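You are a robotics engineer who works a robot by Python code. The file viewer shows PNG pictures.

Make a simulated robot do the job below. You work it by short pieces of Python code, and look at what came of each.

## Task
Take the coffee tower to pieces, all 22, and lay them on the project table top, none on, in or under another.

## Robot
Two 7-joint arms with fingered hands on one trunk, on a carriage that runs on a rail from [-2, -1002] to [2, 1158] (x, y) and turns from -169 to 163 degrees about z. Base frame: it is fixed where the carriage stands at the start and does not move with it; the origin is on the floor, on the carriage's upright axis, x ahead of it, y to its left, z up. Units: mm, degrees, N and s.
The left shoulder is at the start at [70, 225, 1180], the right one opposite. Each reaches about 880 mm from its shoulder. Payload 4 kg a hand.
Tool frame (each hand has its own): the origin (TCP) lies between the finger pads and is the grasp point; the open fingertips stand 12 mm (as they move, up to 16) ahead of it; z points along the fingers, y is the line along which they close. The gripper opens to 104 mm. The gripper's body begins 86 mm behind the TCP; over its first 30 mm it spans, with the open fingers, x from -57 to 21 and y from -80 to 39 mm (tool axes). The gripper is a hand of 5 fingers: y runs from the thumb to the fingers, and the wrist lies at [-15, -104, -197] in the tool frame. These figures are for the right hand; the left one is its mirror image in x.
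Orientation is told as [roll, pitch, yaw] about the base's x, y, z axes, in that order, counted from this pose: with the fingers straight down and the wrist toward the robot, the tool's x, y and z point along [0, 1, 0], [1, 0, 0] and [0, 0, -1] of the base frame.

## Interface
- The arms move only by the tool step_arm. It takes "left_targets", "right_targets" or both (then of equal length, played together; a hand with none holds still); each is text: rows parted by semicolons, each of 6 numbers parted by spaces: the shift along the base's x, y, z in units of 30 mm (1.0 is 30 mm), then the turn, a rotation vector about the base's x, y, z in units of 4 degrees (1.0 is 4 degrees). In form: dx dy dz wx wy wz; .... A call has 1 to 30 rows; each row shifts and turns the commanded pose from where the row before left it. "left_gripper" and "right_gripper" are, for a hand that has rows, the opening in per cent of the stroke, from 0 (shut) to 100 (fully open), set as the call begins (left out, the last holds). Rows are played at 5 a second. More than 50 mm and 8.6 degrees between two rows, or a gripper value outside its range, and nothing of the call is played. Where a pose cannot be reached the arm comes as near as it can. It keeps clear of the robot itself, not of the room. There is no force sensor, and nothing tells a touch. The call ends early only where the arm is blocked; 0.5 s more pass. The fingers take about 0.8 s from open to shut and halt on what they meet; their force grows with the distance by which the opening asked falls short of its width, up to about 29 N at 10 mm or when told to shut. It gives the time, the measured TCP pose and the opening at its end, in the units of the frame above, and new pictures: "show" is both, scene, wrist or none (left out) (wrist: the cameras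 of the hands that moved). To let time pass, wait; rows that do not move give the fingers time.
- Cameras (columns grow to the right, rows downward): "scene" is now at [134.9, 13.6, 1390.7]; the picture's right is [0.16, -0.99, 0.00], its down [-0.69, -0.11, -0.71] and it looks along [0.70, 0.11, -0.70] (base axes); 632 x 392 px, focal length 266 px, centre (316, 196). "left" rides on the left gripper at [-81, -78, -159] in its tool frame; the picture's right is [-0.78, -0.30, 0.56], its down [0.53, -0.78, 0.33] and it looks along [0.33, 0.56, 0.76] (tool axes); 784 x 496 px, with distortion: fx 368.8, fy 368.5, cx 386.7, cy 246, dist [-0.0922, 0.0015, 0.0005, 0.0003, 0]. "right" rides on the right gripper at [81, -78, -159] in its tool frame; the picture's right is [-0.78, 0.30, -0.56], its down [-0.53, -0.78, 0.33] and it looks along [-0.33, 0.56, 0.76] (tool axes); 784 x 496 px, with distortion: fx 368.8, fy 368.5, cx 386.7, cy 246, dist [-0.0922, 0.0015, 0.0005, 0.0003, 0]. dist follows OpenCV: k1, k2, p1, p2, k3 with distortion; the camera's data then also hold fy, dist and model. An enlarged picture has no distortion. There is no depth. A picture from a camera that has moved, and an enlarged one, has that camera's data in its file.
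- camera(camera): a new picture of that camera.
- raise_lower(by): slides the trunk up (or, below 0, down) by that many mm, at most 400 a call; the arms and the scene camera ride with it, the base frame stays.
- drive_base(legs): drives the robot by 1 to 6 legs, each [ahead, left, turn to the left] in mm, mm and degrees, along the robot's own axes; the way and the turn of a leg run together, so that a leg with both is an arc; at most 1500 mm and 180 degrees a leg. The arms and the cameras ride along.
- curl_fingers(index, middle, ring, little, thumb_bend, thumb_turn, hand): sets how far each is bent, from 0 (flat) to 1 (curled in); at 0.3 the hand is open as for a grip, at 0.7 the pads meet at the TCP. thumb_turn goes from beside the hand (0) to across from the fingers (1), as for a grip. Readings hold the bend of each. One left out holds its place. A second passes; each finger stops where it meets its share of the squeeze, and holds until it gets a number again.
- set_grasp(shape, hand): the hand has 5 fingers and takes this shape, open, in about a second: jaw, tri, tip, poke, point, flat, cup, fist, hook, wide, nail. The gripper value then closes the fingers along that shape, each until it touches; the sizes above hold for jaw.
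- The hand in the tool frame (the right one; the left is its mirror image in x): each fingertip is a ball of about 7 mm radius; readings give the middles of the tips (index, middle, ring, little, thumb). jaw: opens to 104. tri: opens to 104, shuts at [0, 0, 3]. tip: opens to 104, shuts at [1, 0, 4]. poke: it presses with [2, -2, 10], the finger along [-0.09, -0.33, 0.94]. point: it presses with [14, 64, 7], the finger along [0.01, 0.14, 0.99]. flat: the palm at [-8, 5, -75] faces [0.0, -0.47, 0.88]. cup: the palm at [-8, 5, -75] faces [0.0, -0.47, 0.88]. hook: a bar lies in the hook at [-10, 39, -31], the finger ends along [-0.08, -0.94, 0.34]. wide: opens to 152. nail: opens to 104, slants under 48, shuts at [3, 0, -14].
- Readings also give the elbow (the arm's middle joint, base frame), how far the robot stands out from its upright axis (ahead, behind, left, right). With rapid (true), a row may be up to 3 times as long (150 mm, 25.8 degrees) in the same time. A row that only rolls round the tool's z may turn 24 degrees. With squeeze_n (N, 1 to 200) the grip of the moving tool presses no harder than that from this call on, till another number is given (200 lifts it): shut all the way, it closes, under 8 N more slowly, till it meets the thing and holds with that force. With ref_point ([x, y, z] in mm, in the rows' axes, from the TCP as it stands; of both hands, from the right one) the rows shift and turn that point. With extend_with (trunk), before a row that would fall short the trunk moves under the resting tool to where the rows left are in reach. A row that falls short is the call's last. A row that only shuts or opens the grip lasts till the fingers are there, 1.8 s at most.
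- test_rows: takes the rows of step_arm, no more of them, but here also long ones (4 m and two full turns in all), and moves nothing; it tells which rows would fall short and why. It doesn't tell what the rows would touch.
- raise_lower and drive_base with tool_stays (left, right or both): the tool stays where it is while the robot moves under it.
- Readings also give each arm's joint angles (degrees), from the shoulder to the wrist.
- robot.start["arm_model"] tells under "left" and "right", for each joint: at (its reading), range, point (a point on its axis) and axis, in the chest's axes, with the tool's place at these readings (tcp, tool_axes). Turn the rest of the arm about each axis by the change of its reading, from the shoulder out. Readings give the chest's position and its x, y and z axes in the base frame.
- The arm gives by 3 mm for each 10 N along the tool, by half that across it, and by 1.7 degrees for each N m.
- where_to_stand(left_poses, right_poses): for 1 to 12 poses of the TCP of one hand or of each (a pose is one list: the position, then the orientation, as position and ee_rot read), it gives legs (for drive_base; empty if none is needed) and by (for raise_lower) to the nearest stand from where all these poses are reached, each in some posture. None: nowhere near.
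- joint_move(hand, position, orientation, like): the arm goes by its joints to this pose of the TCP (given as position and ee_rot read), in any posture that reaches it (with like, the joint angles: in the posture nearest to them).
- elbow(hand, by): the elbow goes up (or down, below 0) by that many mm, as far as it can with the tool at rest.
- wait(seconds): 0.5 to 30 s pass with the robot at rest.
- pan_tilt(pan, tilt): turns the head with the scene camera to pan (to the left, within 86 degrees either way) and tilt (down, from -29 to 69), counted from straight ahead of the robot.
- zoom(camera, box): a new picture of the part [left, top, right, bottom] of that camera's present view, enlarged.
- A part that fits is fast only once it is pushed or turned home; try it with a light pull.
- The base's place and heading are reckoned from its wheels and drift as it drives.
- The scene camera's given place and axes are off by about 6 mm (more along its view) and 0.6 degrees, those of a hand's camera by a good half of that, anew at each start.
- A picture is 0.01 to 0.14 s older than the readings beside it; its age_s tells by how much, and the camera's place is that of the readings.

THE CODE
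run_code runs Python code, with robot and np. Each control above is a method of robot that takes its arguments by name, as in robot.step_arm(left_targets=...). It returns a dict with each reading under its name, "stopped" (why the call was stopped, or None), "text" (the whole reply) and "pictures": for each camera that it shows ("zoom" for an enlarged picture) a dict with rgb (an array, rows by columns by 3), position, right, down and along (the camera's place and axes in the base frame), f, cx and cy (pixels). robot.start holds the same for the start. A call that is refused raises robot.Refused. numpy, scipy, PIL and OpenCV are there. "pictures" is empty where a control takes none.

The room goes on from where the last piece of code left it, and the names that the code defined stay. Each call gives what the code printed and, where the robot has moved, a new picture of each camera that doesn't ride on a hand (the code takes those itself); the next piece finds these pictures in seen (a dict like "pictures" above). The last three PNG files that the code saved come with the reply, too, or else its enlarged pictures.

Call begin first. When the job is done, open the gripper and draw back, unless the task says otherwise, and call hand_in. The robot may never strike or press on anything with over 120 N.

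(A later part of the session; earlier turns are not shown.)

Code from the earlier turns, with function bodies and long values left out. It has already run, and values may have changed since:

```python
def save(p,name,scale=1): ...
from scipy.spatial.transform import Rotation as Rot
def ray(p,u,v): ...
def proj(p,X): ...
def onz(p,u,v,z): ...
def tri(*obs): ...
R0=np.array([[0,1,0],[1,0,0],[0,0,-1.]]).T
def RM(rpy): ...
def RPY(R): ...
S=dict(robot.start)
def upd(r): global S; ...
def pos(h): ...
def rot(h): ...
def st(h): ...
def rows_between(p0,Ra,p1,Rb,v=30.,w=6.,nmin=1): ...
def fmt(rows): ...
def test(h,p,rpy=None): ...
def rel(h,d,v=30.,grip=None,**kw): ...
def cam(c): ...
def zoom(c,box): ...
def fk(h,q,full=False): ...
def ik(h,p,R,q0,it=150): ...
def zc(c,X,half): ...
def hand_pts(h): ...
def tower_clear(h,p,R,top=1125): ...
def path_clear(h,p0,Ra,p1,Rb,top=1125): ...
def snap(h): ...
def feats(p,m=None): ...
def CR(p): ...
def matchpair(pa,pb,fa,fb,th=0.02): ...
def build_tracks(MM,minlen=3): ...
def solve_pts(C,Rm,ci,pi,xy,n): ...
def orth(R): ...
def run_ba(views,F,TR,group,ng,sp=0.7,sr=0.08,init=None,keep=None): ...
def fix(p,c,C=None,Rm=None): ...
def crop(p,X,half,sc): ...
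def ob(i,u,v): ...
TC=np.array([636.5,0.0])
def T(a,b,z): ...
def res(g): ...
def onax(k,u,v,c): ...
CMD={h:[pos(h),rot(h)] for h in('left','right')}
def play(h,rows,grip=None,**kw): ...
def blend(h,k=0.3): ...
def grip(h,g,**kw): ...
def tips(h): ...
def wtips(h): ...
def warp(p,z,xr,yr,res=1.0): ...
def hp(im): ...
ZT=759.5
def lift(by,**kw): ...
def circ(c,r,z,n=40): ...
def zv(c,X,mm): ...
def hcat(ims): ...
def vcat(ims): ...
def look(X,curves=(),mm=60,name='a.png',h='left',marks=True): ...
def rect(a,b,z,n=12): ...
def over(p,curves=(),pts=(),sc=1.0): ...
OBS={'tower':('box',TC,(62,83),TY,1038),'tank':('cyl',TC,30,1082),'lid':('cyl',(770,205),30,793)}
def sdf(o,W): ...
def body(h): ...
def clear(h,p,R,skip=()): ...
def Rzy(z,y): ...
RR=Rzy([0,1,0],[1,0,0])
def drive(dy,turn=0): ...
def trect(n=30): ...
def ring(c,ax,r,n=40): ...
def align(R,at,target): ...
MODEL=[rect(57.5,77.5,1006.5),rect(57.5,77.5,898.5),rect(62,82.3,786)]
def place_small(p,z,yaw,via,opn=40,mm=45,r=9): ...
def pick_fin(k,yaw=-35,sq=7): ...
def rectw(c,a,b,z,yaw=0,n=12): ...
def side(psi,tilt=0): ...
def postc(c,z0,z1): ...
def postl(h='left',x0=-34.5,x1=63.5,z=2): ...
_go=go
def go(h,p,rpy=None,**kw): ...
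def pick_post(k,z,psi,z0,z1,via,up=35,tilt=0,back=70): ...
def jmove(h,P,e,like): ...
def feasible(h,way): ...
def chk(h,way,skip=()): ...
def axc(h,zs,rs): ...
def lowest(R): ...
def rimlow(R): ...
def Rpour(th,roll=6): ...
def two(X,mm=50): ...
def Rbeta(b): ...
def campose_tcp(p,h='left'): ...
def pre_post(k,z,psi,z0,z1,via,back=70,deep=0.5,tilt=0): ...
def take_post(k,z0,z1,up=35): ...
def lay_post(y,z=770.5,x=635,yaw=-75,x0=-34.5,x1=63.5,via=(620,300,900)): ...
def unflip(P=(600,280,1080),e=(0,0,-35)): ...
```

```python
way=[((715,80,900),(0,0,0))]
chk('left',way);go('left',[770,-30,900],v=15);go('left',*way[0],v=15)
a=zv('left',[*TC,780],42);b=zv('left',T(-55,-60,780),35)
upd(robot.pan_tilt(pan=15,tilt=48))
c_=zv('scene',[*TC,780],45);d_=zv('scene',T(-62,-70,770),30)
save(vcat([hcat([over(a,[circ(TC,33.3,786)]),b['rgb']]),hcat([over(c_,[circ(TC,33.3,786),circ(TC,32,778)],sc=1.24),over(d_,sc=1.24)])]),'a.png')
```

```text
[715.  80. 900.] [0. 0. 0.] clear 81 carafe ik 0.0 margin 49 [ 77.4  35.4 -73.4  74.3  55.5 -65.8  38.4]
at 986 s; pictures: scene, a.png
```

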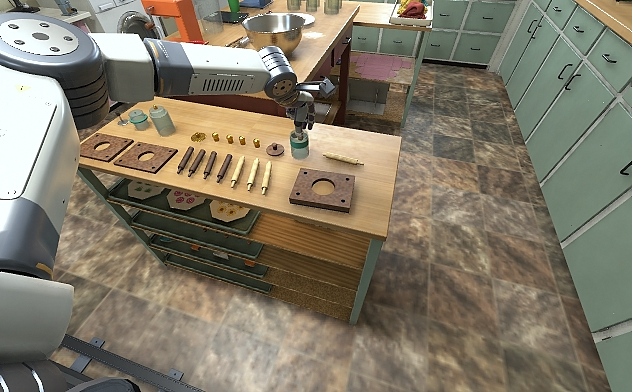

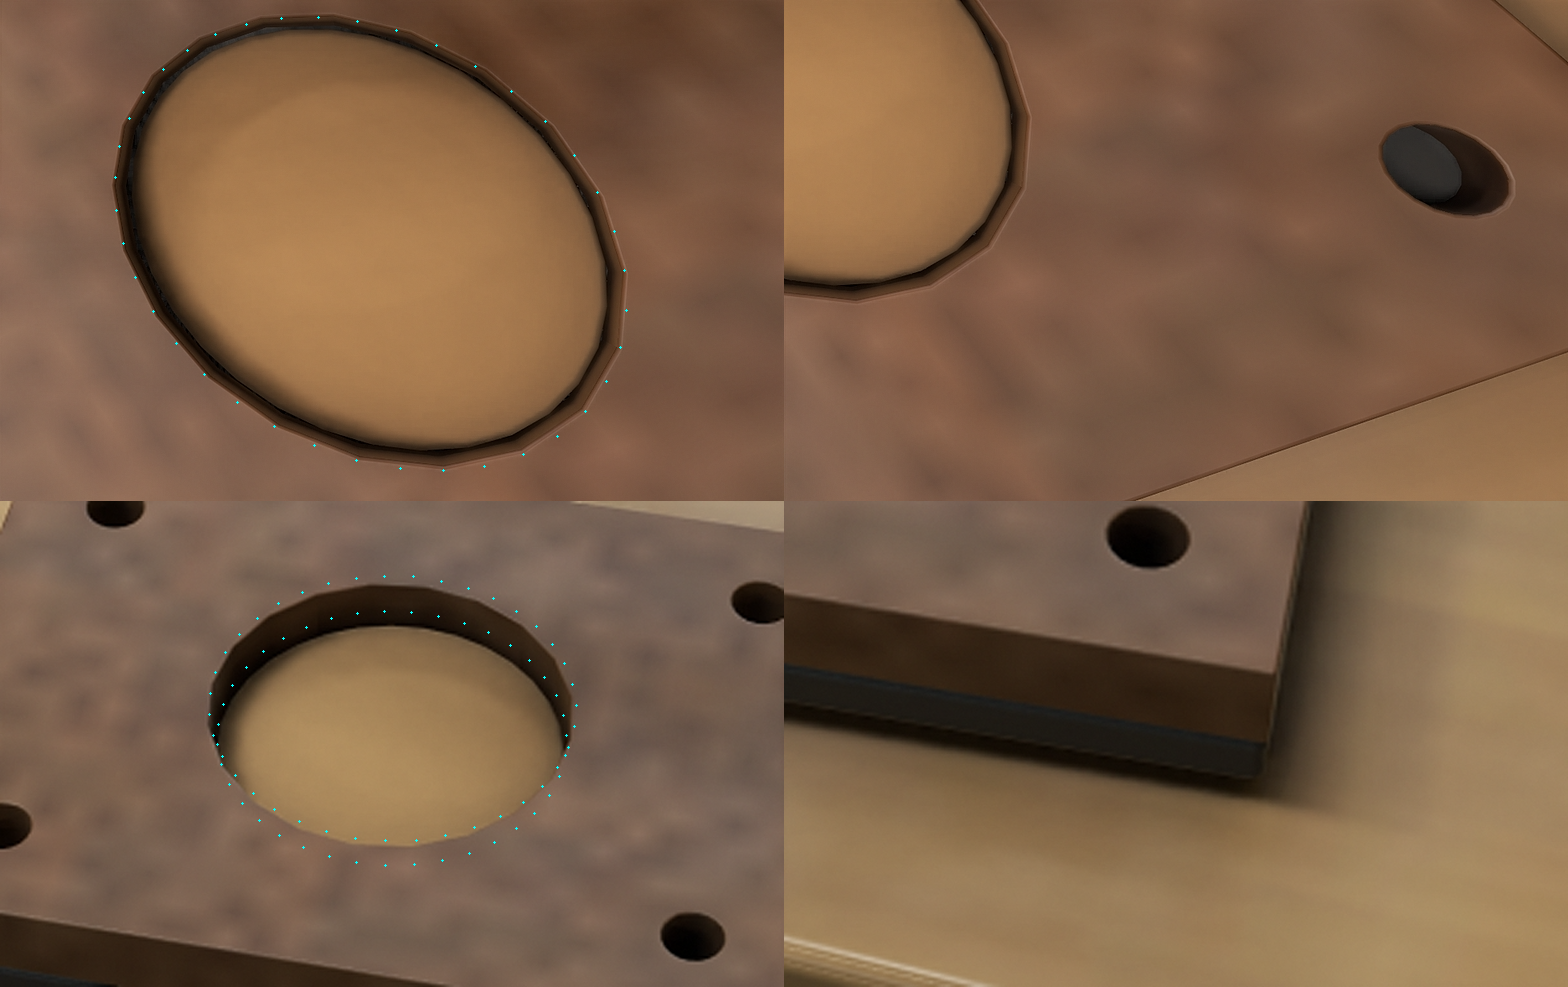

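```python
go('left',[660,20,900],[0,0,4.5],v=20)
upd(robot.set_grasp(shape='wide',hand='left'))
g0=T(-0.3,-4,0)[:2]
way=[((*g0,850),None),((*g0,775.5),None)]
chk('left',way)
go('left',*way[0],grip=98,v=15);go('left',[*g0,800],v=12);go('left',*way[1],v=5);st('left');print(wtips('left'),campose_tcp(cam('left'))[0])
grip('left',86,squeeze_n=25);grip('left',55,squeeze_n=25);grip('left',None);print(S['left_finger_gap'],wtips('left'));z0=campose_tcp(cam('left'))[0];print(z0)
look([*TC,780],MODEL[2:],mm=85)
```

```text
[636.5  -4.  850. ] [-0.   0.   4.6] clear 97 tower ik 0.0 margin 42 [ 74.3  34.9 -81.1  93.8  44.  -73.2  65.3]
[636.5  -4.  775.5] [-0.   0.   4.6] clear 22 tower ik 0.0 margin 46 [ 62.   32.5 -75.3  89.3  34.1 -69.5  63.2]
left p [637.   -4.  776.3] rpy [0.  0.  4.9] gap 148.9 J [  94.1   27.7 -123.2   89.2   50.1  -49.    89.1] chest [   0.2 -160.  1125.3]
[[718.5  -3.1 789.7]
 [717.   14.6 788.9]
 [716.9  31.6 791.7]
 [707.1  45.8 811. ]
 [554.3 -11.3 791. ]] [636.   -4.2 775.9]
120.4 [[703.9  -4.9 778.1]
 [703.7  12.9 775.8]
 [701.8  29.6 778.6]
 [692.7  45.4 795.6]
 [569.6  -8.9 776.7]]
[636.1  -4.  776.5]
at 995 s; pictures: scene, a.png
```

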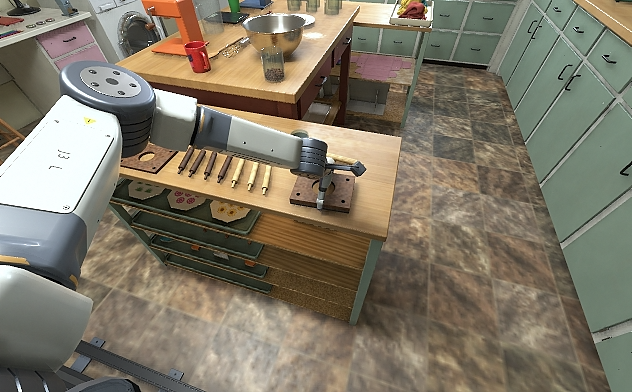

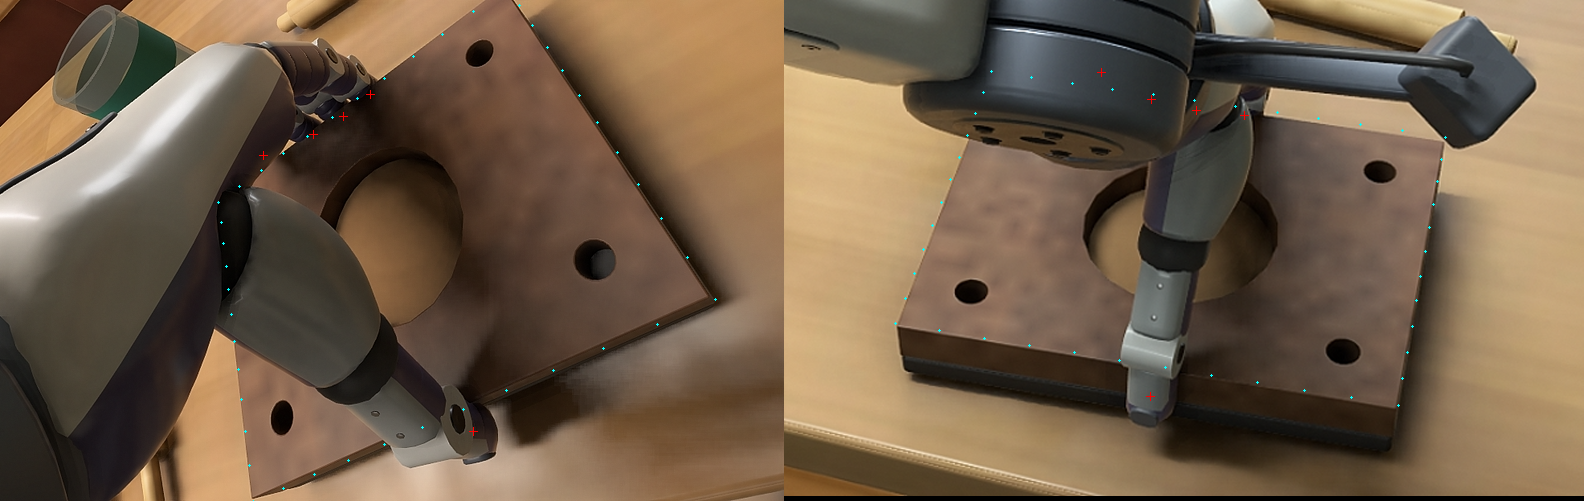

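```python
rel('left',[0,0,14],v=1.5);upd(robot.wait(seconds=0.5))
P,R=campose_tcp(cam('left'));print('cmd',CMD['left'][0],'cam',P,RPY(R),'read',pos('left'),S['left_ee_rot']);print(S['left_finger_gap'],tips('left'))
look([*TC,785],[rect(62,82.3,800)],mm=85)
```

```text
cmd [636.7  -4.  789.7] cam [637.6  -3.1 788.1] [-0.2  0.3  4.5] read [637.5  -3.1 788.2] [-0.2, 0.4, 4.6]
120.7 [[ -6.4  67.3  -2. ]
 [ 11.1  65.7  -1.7]
 [ 26.9  67.1  -3.7]
 [ 44.6  60.2 -20.6]
 [ -1.5 -67.9  -3.1]]
at 999 s; pictures: scene, a.png
```

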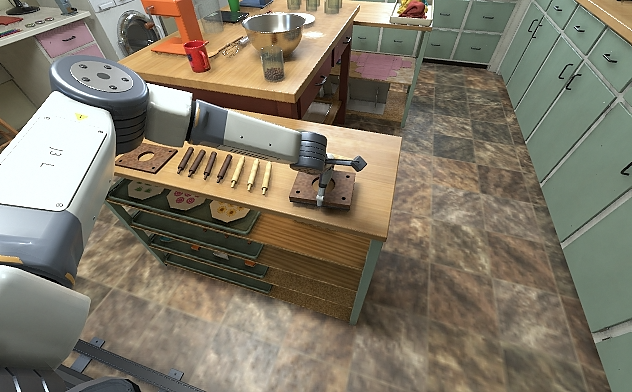

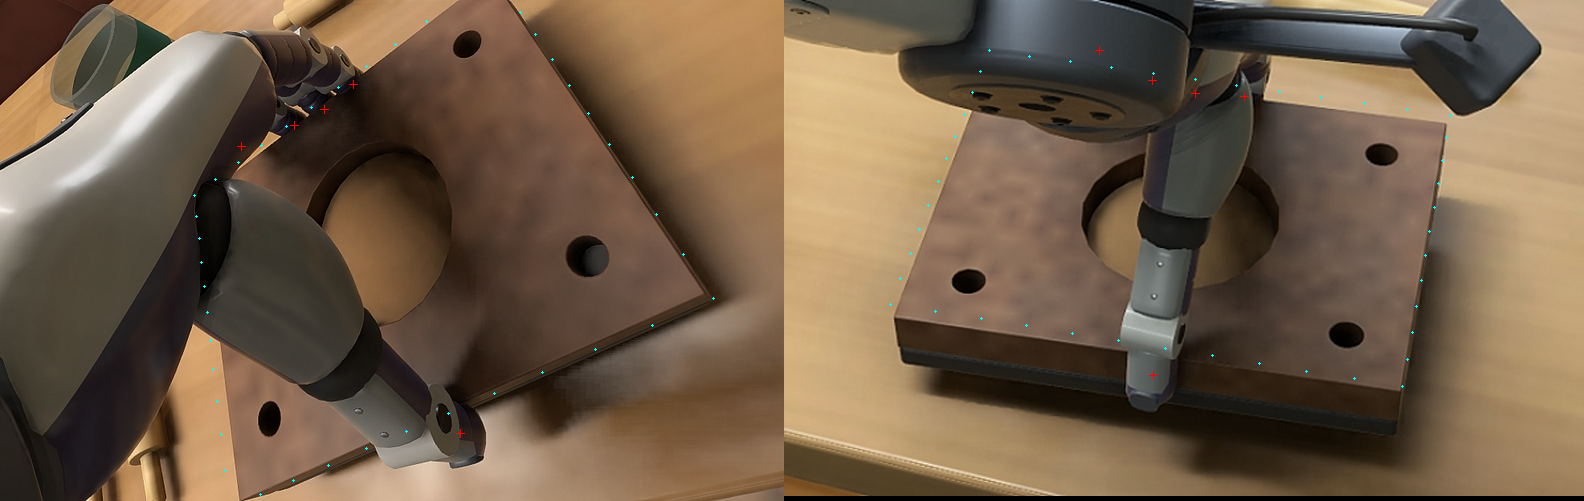

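```python
go('left',[*g0,795],v=2,free=False)
way=[((648,-97,795),(0,0,0)),((648,-97,777),None)]
chk('left',way,skip=('tower',))
go('left',*way[0],v=6,w=1,free=False);print(S['left_finger_gap'])
go('left',*way[1],v=1.5,free=False);st('left')
grip('left',84,squeeze_n=25);grip('left',98)
go('left',[648,-97,850],v=10)
upd(robot.pan_tilt(pan=5,tilt=50))
BC=np.array([648.2,-93.])
look([*BC,780],[rectw(BC,62,82.3,786),trect()],mm=100)
```

```text
[648. -97. 795.] [0. 0. 0.] clear 68 table ik 0.0 margin 44 [ 66.8  20.5 -78.9  82.3  35.7 -70.9  63.5]
[648. -97. 777.] [0. 0. 0.] clear 50 table ik 0.0 margin 43 [ 62.8  19.6 -75.6  80.9  32.2 -70.5  61.5]
83.1
time_s: 1007.7
left_position: [649.4, -98.6, 791.6]
left_ee_rot: [0.9, -2.4, 0.5]
left_finger_gap: 83.1
left_shape: wide
left_bend: [0.38, 0.38, 0.38, 0.38, 0.38, 0.98]
left_fingertips: [[-5.5, 49.3, 4.0], [10.5, 48.9, 3.6], [27.2, 48.6, 0.2], [43.4, 50.5, -14.7], [-0.5, -49.8, 3.3]]
left_joint angles: [93.6, 15.3, -120.6, 82.8, 51.9, -52.1, 89.1]
left_elbow: [390.5, 151.1, 1132.9]
right_position: [416.3, -592.1, 1169.5]
right_ee_rot: [0.0, -20.2, -19.7]
right_finger_gap: 36.0
right_shape: tip
r
Traceback (most recent call last):
  File "code116", line 6, in <module>
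    go('left',*way[1],v=1.5,free=False);st('left')
    ~~^^^^^^^^^^^^^^^^^^^^^^^^^^^^^^^^^
  File "code55", line 5, in go
    if r.get('stopped') or np.linalg.norm(pos(h)-np.array(p))>8: print(r['text'][:500]);raise RuntimeError('move fell short')
                                                                                        ^^^^^^^^^^^^^^^^^^^^^^^^^^^^^^^^^^^^^
RuntimeError: move fell short
at 1008 s; pictures: scene
```

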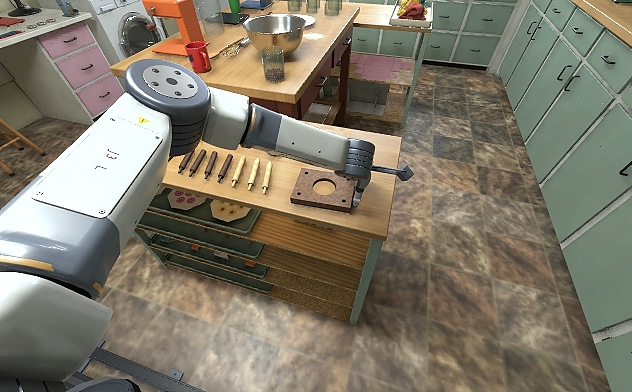

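```python
_go('left',[648,-97,860],v=10,free=False);blend('left');st('left')
grip('left',98)
upd(robot.pan_tilt(pan=10,tilt=50))
look([636,-10,780],MODEL[2:]+[trect()],mm=110)
```

```text
left p [649.9 -96.9 860.6] rpy [-0.2  0.2 -0.1] gap 83.1 J [ 100.8   18.  -117.6   86.    62.9  -54.3   81.1] chest [   0.3 -159.7 1125. ]
at 1012 s; pictures: scene, a.png
```

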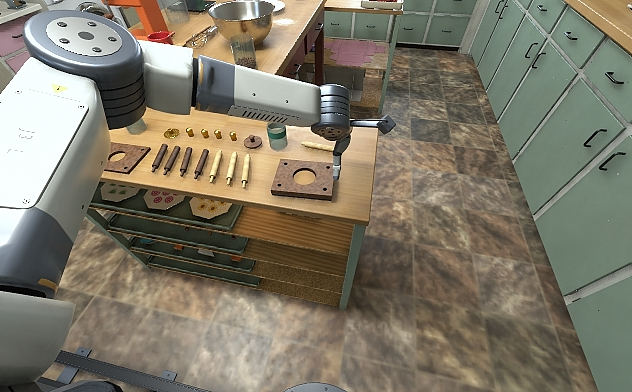

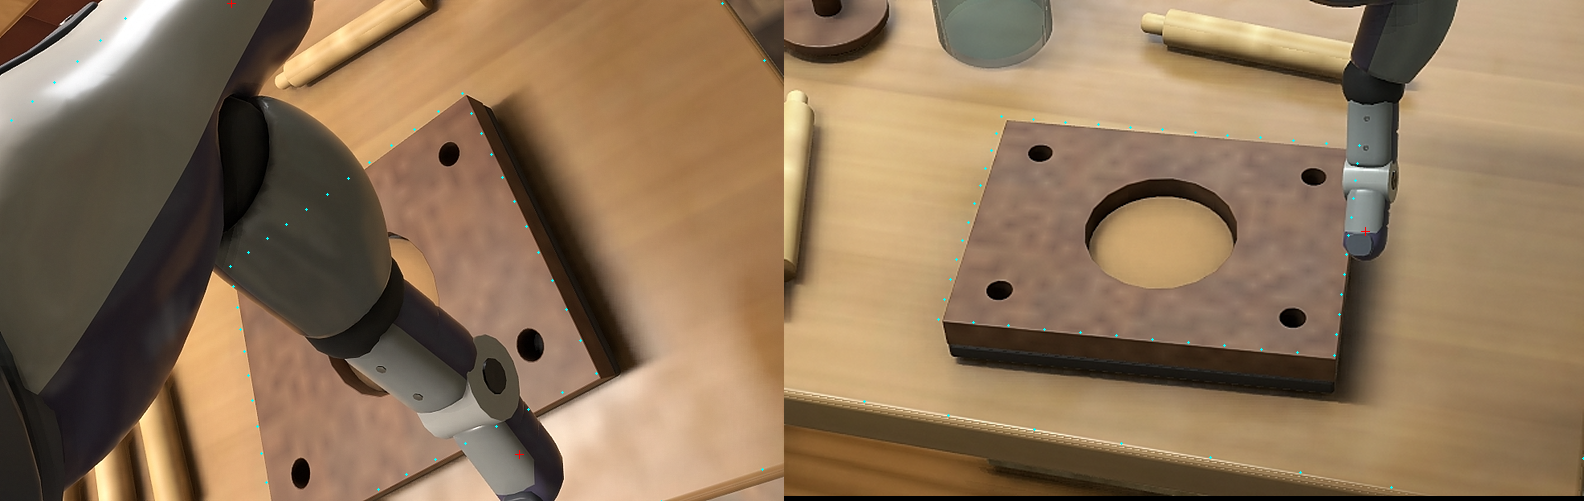

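```python
g0=T(-1,-6,0)[:2]
way=[((*g0,850),(0,0,4.5)),((*g0,774.5),None),((612,-38,775.5),(0,0,0)),((577,-38,775.5),None)]
chk('left',way,skip=('tower',))
go('left',*way[0],grip=98,v=15);go('left',[*g0,800],v=12);go('left',*way[1],v=5)
grip('left',86,squeeze_n=20);grip('left',60,squeeze_n=20);grip('left',None);print(S['left_finger_gap'],wtips('left'))
if not 115<S['left_finger_gap']<126: raise RuntimeError('no hold')
go('left',*way[2],v=3,w=0.5,free=False);st('left');print(S['left_finger_gap'],tips('left'))
BC=np.array([612,-34.5])
look([*BC,780],[rectw(BC,62,82.3,786),trect()],mm=100)
```

```text
[636.   -6.1 850. ] [0.  0.  4.5] clear 124 table ik 0.0 margin 42 [ 74.   34.8 -80.9  94.   43.8 -73.4  65.3]
[636.   -6.1 774.5] [0.  0.  4.5] clear 48 table ik 0.0 margin 46 [ 61.7  32.3 -75.3  89.4  33.8 -69.5  63.2]
[612.  -38.  775.5] [0. 0. 0.] clear 48 table ik 0.0 margin 43 [ 59.3  31.  -73.9  94.   32.  -71.7  62.1]
[577.  -38.  775.5] [0. 0. 0.] clear 49 table ik 0.0 margin 40 [ 57.9  34.1 -75.  101.9  30.2 -74.7  66.1]
120.4 [[704.9  -7.5 778.3]
 [702.6   9.9 777.1]
 [703.1  26.1 779.8]
 [691.2  39.3 794.3]
 [570.3 -12.1 778. ]]
left p [615.9 -34.2 775.8] rpy [ 0.3 -0.2  0.6] gap 120.3 J [  93.7   26.5 -122.4   93.4   46.9  -50.7   90.6] chest [   0.6 -159.2 1127. ]
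120.3 [[ -5.6  69.4  -2.5]
 [ 12.4  67.8  -0.7]
 [ 28.   68.1  -4.3]
 [ 43.1  57.6 -20.1]
 [  1.5 -67.5  -2.7]]
at 1023 s; pictures: scene, a.png
```

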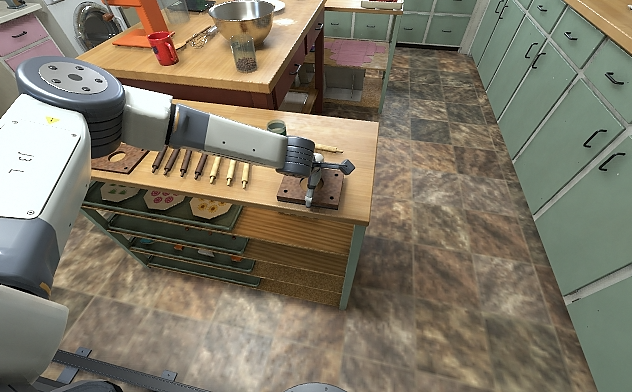

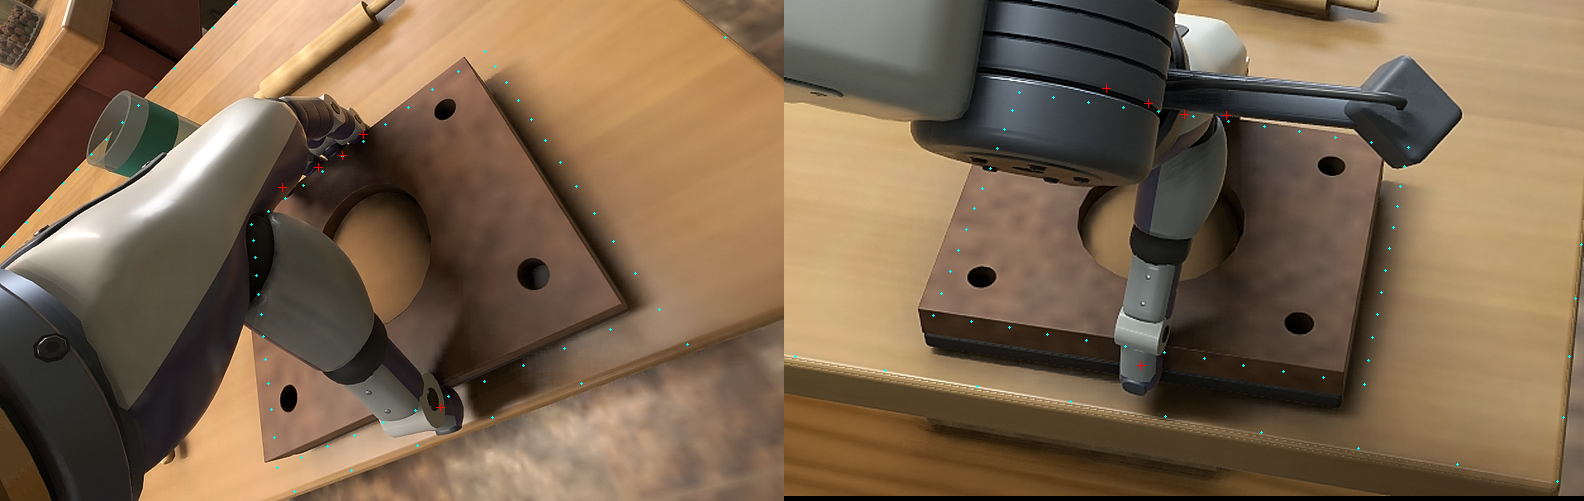

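```python
grip('left',84,squeeze_n=20);grip('left',98);go('left',[614,-36,860],v=10)
OBS['tower']=('box',(616,-26),(62,83),2,786)
upd(robot.set_grasp(shape='tri',hand='left'))
way=[((770,-45,860),(0,0,-8)),((787,-45,815),None)]
chk('left',way)
go('left',*way[0],grip=36,v=20);go('left',*way[1],v=10)
Rq=RM([0,0,-8]);Pq=np.array([787,-45,770.5])
cur=[ring(Pq+Rq@[x,0,2],Rq[:,0],9,14) for x in(-23,79.5)]
look([790,-25,770],cur,mm=60)
```

```text
[770. -45. 860.] [ 0.  0. -8.] clear 107 tower ik 0.0 margin 36 [ 77.1  13.2 -73.2  49.6  54.8 -58.6  28.6]
[787. -45. 815.] [ 0.  0. -8.] clear 70 post8 ik 0.0 margin 30 [ 73.2   7.  -67.4  36.8  51.3 -53.2  21.2]
at 1033 s; pictures: scene, a.png
```

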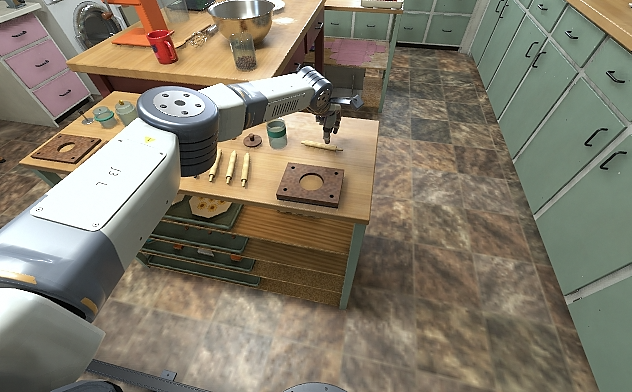

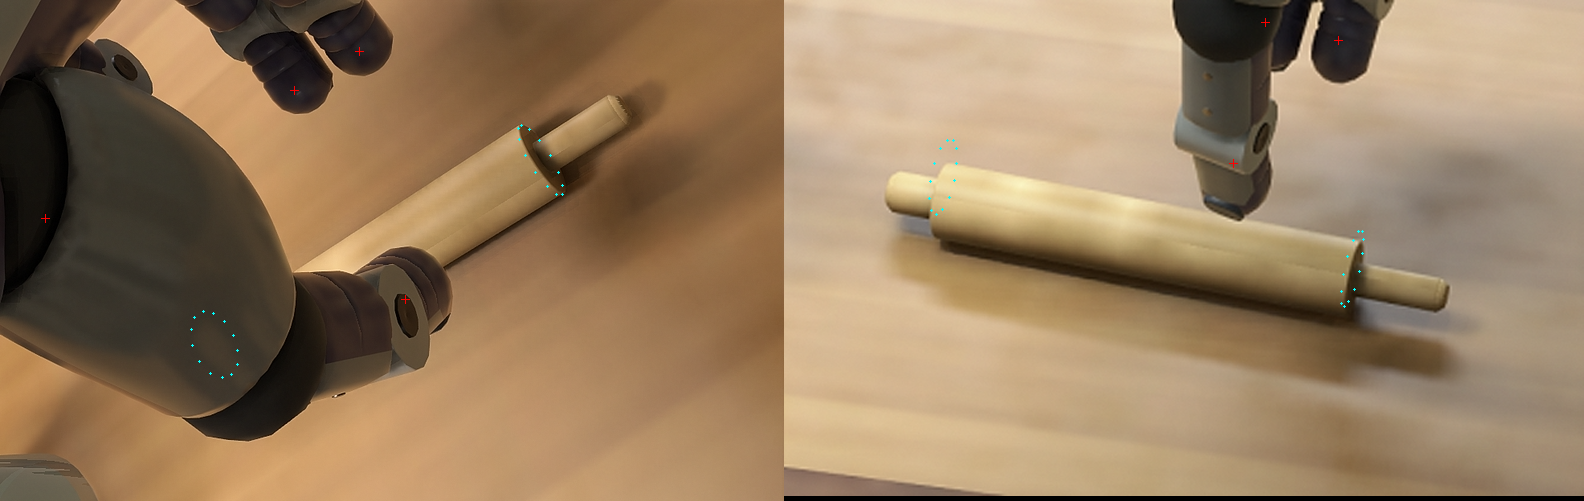

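```python
go('left',[786,-45,790],[0,0,-5.5],v=8);go('left',[786,-45,770.5],v=3,free=False);st('left')
grip('left',24,squeeze_n=8);grip('left',0,squeeze_n=8);grip('left',None);print(S['left_finger_gap'])
if not 9<S['left_finger_gap']<19: raise RuntimeError('no hold')
go('left',[786,-45,785],v=3,free=False);upd(robot.wait(seconds=0.5));print(S['left_finger_gap'],tips('left')[[0,1,4]].tolist())
look([790,-25,780],postl(x0=-23,x1=79.5),mm=60)
del OBS['post8']
```

```text
left p [787.  -47.5 771.7] rpy [ 0.  -0.1 -5.4] gap 37.6 J [  80.7    3.4 -108.8   29.1   85.1  -38.1   28.2] chest [  -1.5 -160.1 1122.4]
17.4
17.1 [[-8.5, 14.2, 4.2], [8.8, 14.1, 2.9], [0.3, -15.8, 2.4]]
at 1040 s; pictures: scene, a.png
```

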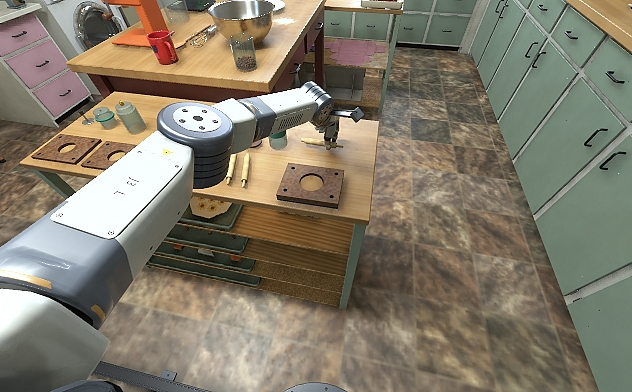

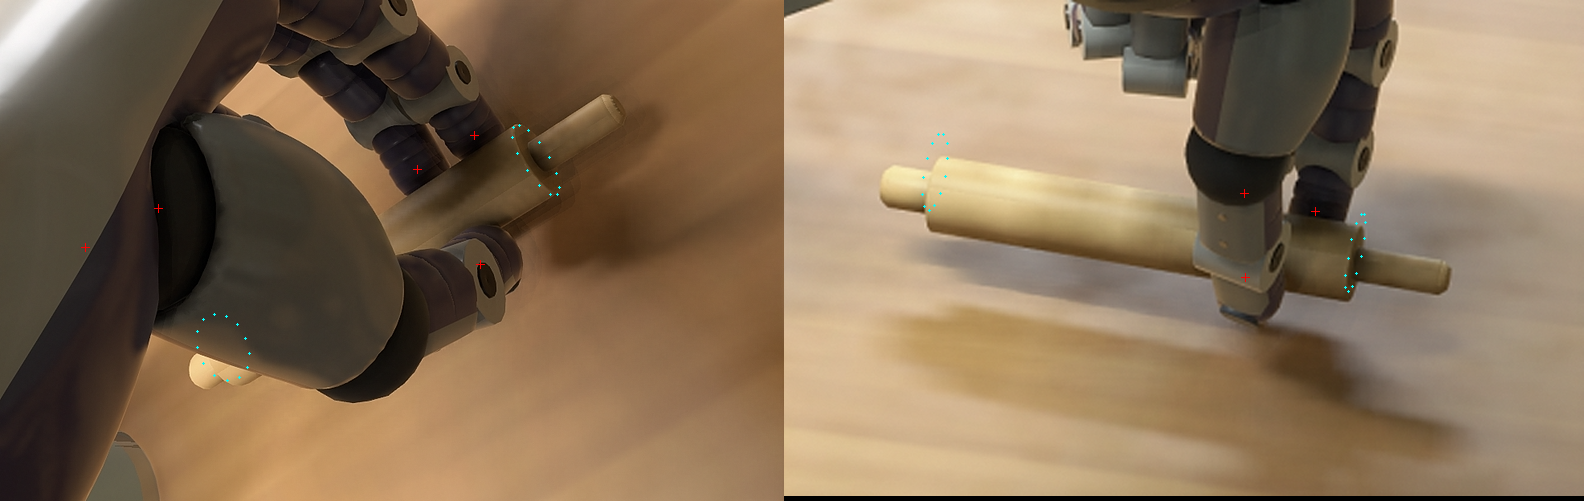

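```python
way=[((760,-45,880),None),((660,20,890),(0,0,-35))]
chk('left',way)
for w_ in way: go('left',*w_,v=15,w=5,free=False)
save(lay_post(123,x=620,x0=-23,x1=79.5,via=(625,110,880)),'a.png')
OBS['posts']=('box',(635,295),(68,195),0,778)
```

```text
[760. -45. 880.] [ 0.   0.1 -5.5] clear 58 table ik 0.0 margin 38 [ 78.   15.  -72.7  54.9  52.7 -62.9  33.9]
[660.  20. 890.] [  0.   0. -35.] clear 115 carafe ik 0.0 margin 52 [ 71.3  37.9 -66.3  82.4  71.7 -62.6   3.3]
[625. 110. 880.] [  0.   0. -70.] clear 113 carafe ik 0.0 margin 40 [ 68.5  43.5 -59.8  69.9  99.2 -75.  -53. ]
[620. 123. 830.] [  0.   0. -75.] clear 88 posts ik 0.0 margin 38 [ 62.5  41.5 -55.8  65.1  97.9 -76.5 -63.3]
[620. 123. 782.] [  0.   0. -75.] clear 42 posts ik 0.0 margin 40 [ 57.5  39.  -53.   61.4  95.  -74.5 -67.5]
17.1 [[-8.5, 14.2, 4.2], [8.7, 12.8, 2.9], [0.3, -15.8, 2.4]]
left p [622.2 120.8 771.9] rpy [  0.   -0.2 -74.9] gap 15.5 J [ 75.7  43.  -91.9  60.7 123.4 -59.1 -73.7] chest [  -1.2 -159.2 1119.1]
at 1061 s; pictures: scene, a.png
```

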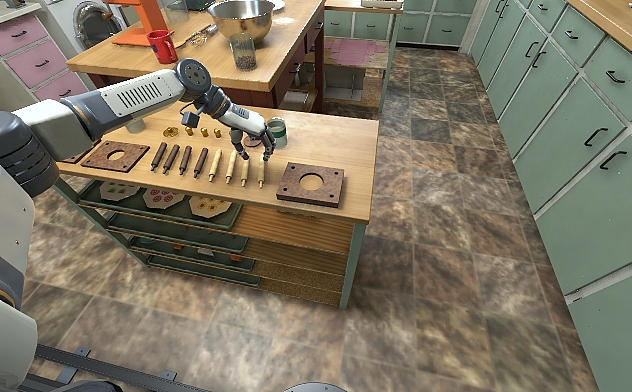

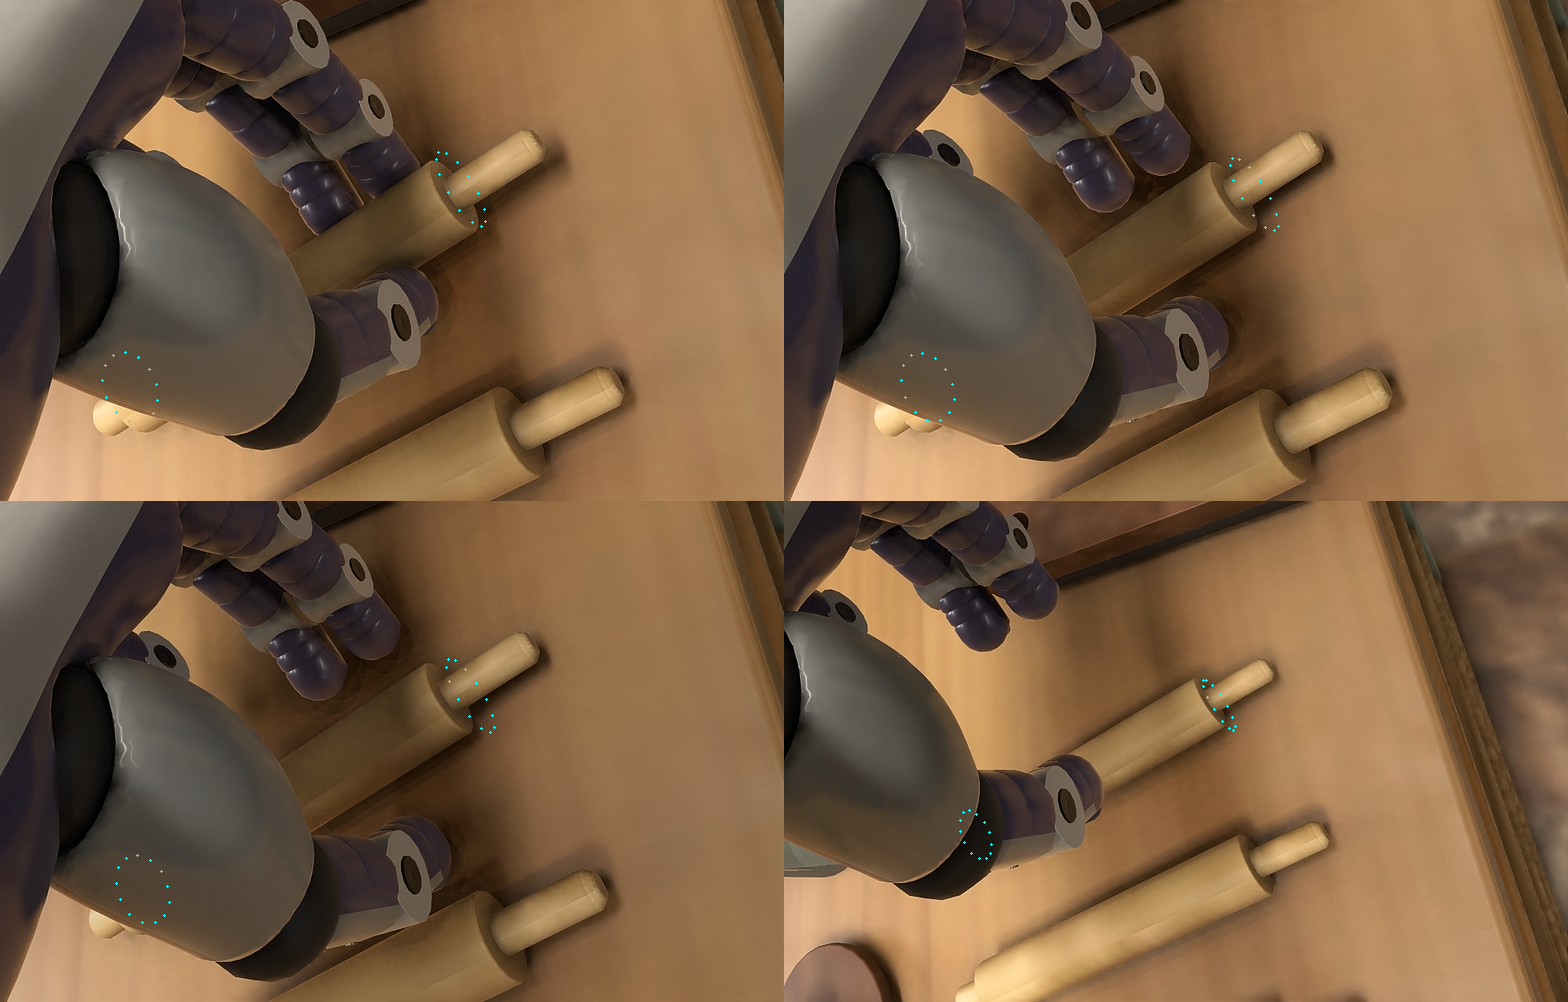

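```python
VERT=np.array([(-8,0),(-0.7,4.2),(0,12.5),(0,26.5)]);GP=np.array([-113.5,15.2])
def r2(th): t=np.radians(th);return np.array([[np.cos(t),np.sin(t)],[-np.sin(t),np.cos(t)]])
def rollpath(xb,ths):
    o=np.array([xb,ZT]);out={};th=-2.5;o=o+VERT[0]-r2(th)@VERT[0]
    for t in np.arange(-2.5,130.01,0.5):
        W=o+VERT@r2(th).T;i=np.argmin(W[:,1]+1e-6*-W[:,0]);o=W[i]-r2(t)@VERT[i];th=t
        o[1]+=ZT-(o+VERT@r2(th).T)[:,1].min();out[round(t,1)]=o+r2(t)@GP
    return out
RP=rollpath(636,None)
for t in(-2.5,0,15,30,45,60,75,90,100,110,120): print(t,RP[t])
YB=-28
go('left',[610,60,900],[0,0,-20],v=25)
way=[((500,YB,900),(0,-30,0)),((440,YB,800),(0,-85,0)),((RP[-2.5][0],YB,RP[-2.5][1]),(0,-89,0))]+[((RP[t][0],YB,RP[t][1]),Rot.from_rotvec([0,t-90,0],degrees=True).as_matrix()@R0) for t in(30,60,90,115)]
chk('left',way,skip=('tower',))
```

```text
-2.5 [521.9 770.1]
0 [522.5 774.7]
15 [530.  801.5]
30 [544.2 825.4]
45 [564.4 847. ]
60 [589.5 862.7]
75 [617.9 871.3]
90 [647.5 873. ]
100 [667.3 873.2]
110 [687. 870.]
120 [705.7 863.4]
[500. -28. 900.] [  0. -30.   0.] clear 154 carafe ik 0.0 margin 8 [ 49.7  44.  -71.7 136.5  -3.8 -88.2  76.1]
[440. -28. 800.] [  0. -85.   0.] clear 139 table ik 0.0 margin 36 [   6.5   34.9  -68.6  100.7 -110.4  -79.1  120.9]
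[521.9 -28.  770.1] [  0. -89.   0.] clear 53 table ik 0.0 margin 33 [  18.6   27.5  -72.4   80.4 -107.9  -82.4  131.8]
[544.2 -28.  825.4] [  0. -60.   0.] clear 53 table ik 0.0 margin 31 [  9.2  31.2 -49.9 113.2 -68.9 -51.6  90.7]
[589.5 -28.  862.7] [  0. -30.   0.] clear 80 table ik 0.0 margin 26 [ 26.3  25.4 -40.2 117.6  -9.1 -70.5  47.6]
[647.5 -28.  873. ] [0. 0. 0.] clear 123 table ik 0.0 margin 34 [ 64.2  28.  -61.6  90.9  38.1 -81.1  50.6]
[696.5 -28.  867.1] [ 0. 25.  0.] clear 106 carafe ik 0.0 margin 34 [ 83.2  10.7 -79.3  42.1  72.8 -80.8  29. ]
at 1063 s; pictures: scene
```

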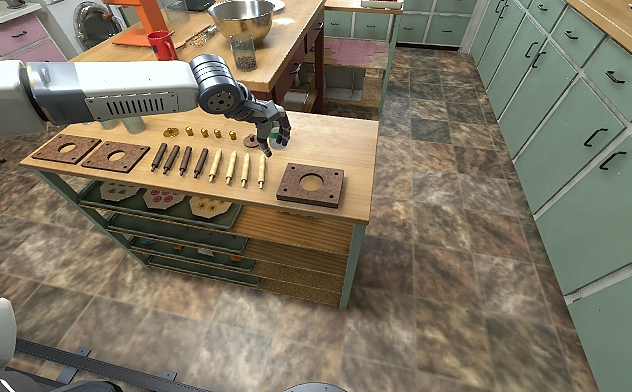

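```python
upd(robot.set_grasp(shape='wide',hand='left'))
way=[((616,-29,850),(0,0,2)),((616,-29,773.5),None),((570.5,-30,774),(0,0,-0.5))]
chk('left',way,skip=('tower',))
go('left',*way[0],grip=98,v=15);go('left',[616,-29,800],v=12);go('left',*way[1],v=5)
i1=look([616,-26,780],[rectw((616,-26),62,82.3,786,2),trect()],mm=100,name=None)
grip('left',86,squeeze_n=20);grip('left',60,squeeze_n=20);grip('left',None);print(S['left_finger_gap'],wtips('left'))
if not 115<S['left_finger_gap']<126: raise RuntimeError('no hold')
go('left',*way[2],v=3,w=0.5,free=False);st('left');print(S['left_finger_gap'],tips('left'))
BC=np.array([574,-27])
i2=look([*BC,780],[rectw(BC,62,82.3,786),trect()],mm=100,name=None)
save(vcat([i1,i2]),'a.png')
```

```text
[616. -29. 850.] [0. 0. 2.] clear 124 table ik 0.0 margin 40 [ 73.9  34.  -81.2  97.7  43.2 -75.   66.7]
[616.  -29.  773.5] [0. 0. 2.] clear 47 table ik 0.0 margin 44 [ 61.7  31.8 -76.7  93.2  33.1 -70.9  64.8]
[570.5 -30.  774. ] [ 0.   0.  -0.5] clear 47 table ik 0.0 margin 41 [ 57.9  35.9 -75.2 103.5  30.6 -74.1  65.9]
119.0 [[683.9 -31.8 778.7]
 [682.4 -15.7 777.6]
 [682.5   0.5 780.2]
 [671.7  15.8 796.8]
 [547.4 -31.3 779.9]]
left p [573.7 -30.1 777.2] rpy [-0.3 -0.6  0. ] gap 119.9 J [  89.2   33.7 -114.9  103.7   40.6  -58.3   90.2] chest [   0.2 -160.1 1120.4]
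119.9 [[ -5.5  67.8  -2.7]
 [ 10.8  67.5  -1.1]
 [ 26.9  68.1  -3.8]
 [ 42.5  57.7 -20.5]
 [  0.9 -67.1  -3.4]]
at 1076 s; pictures: scene, a.png
```

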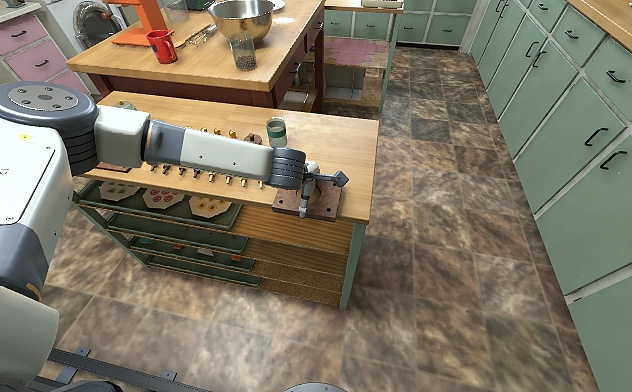

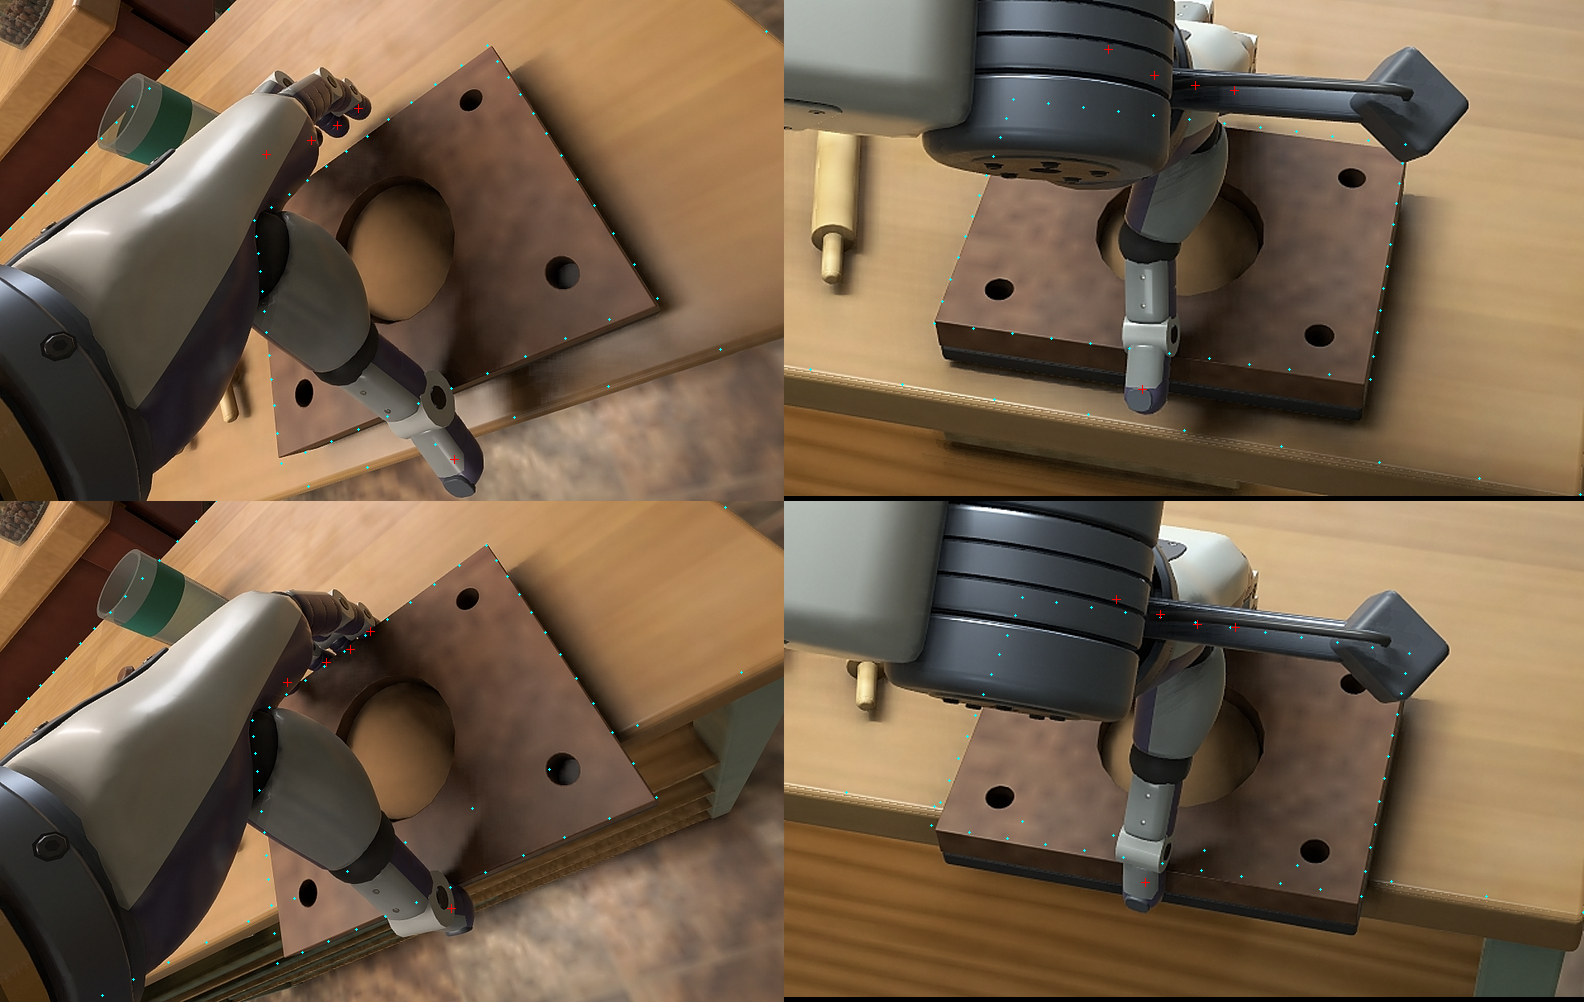

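```python
grip('left',82,squeeze_n=20);grip('left',98);go('left',[572,-30,860],v=10)
a=zv('left',[*BC,780],100)
upd(robot.set_grasp(shape='tri',hand='left'));grip('left',55)
Rw=Rot.from_rotvec([0,0,10],degrees=True).as_matrix()@Rot.from_rotvec([0,15,0],degrees=True).as_matrix()@RR
way=[((520,-480,1050),(20,0,0)),((610,-320,900),Rw),((620,-300,790),None)]
chk('right',way)
for w_ in way: go('right',*w_)
b=zv('right',[600,-60,780],90)
cur=[rectw(BC,62,82.3,786),trect()]
save(vcat([hcat([over(a,cur),over(b,cur)]),cam('right')['rgb']]),'a.png')
```

```text
[ 520. -480. 1050.] [20.  0.  0.] clear 450 table ik 0.0 margin 31 [  84.9   81.8  -64.2  112.8  -89.3   68.6 -138.9]
[ 610. -320.  900.] [90. 15. 10.] clear 191 table ik 0.0 margin 23 [  25.1   31.2   -9.6   80.6  -74.1   61.9 -149. ]
[ 620. -300.  790.] [90. 15. 10.] clear 141 table ik 0.0 margin 5 [  24.6   18.6   -3.1   62.8  -80.5   67.6 -166.6]
at 1089 s; pictures: scene, a.png
```

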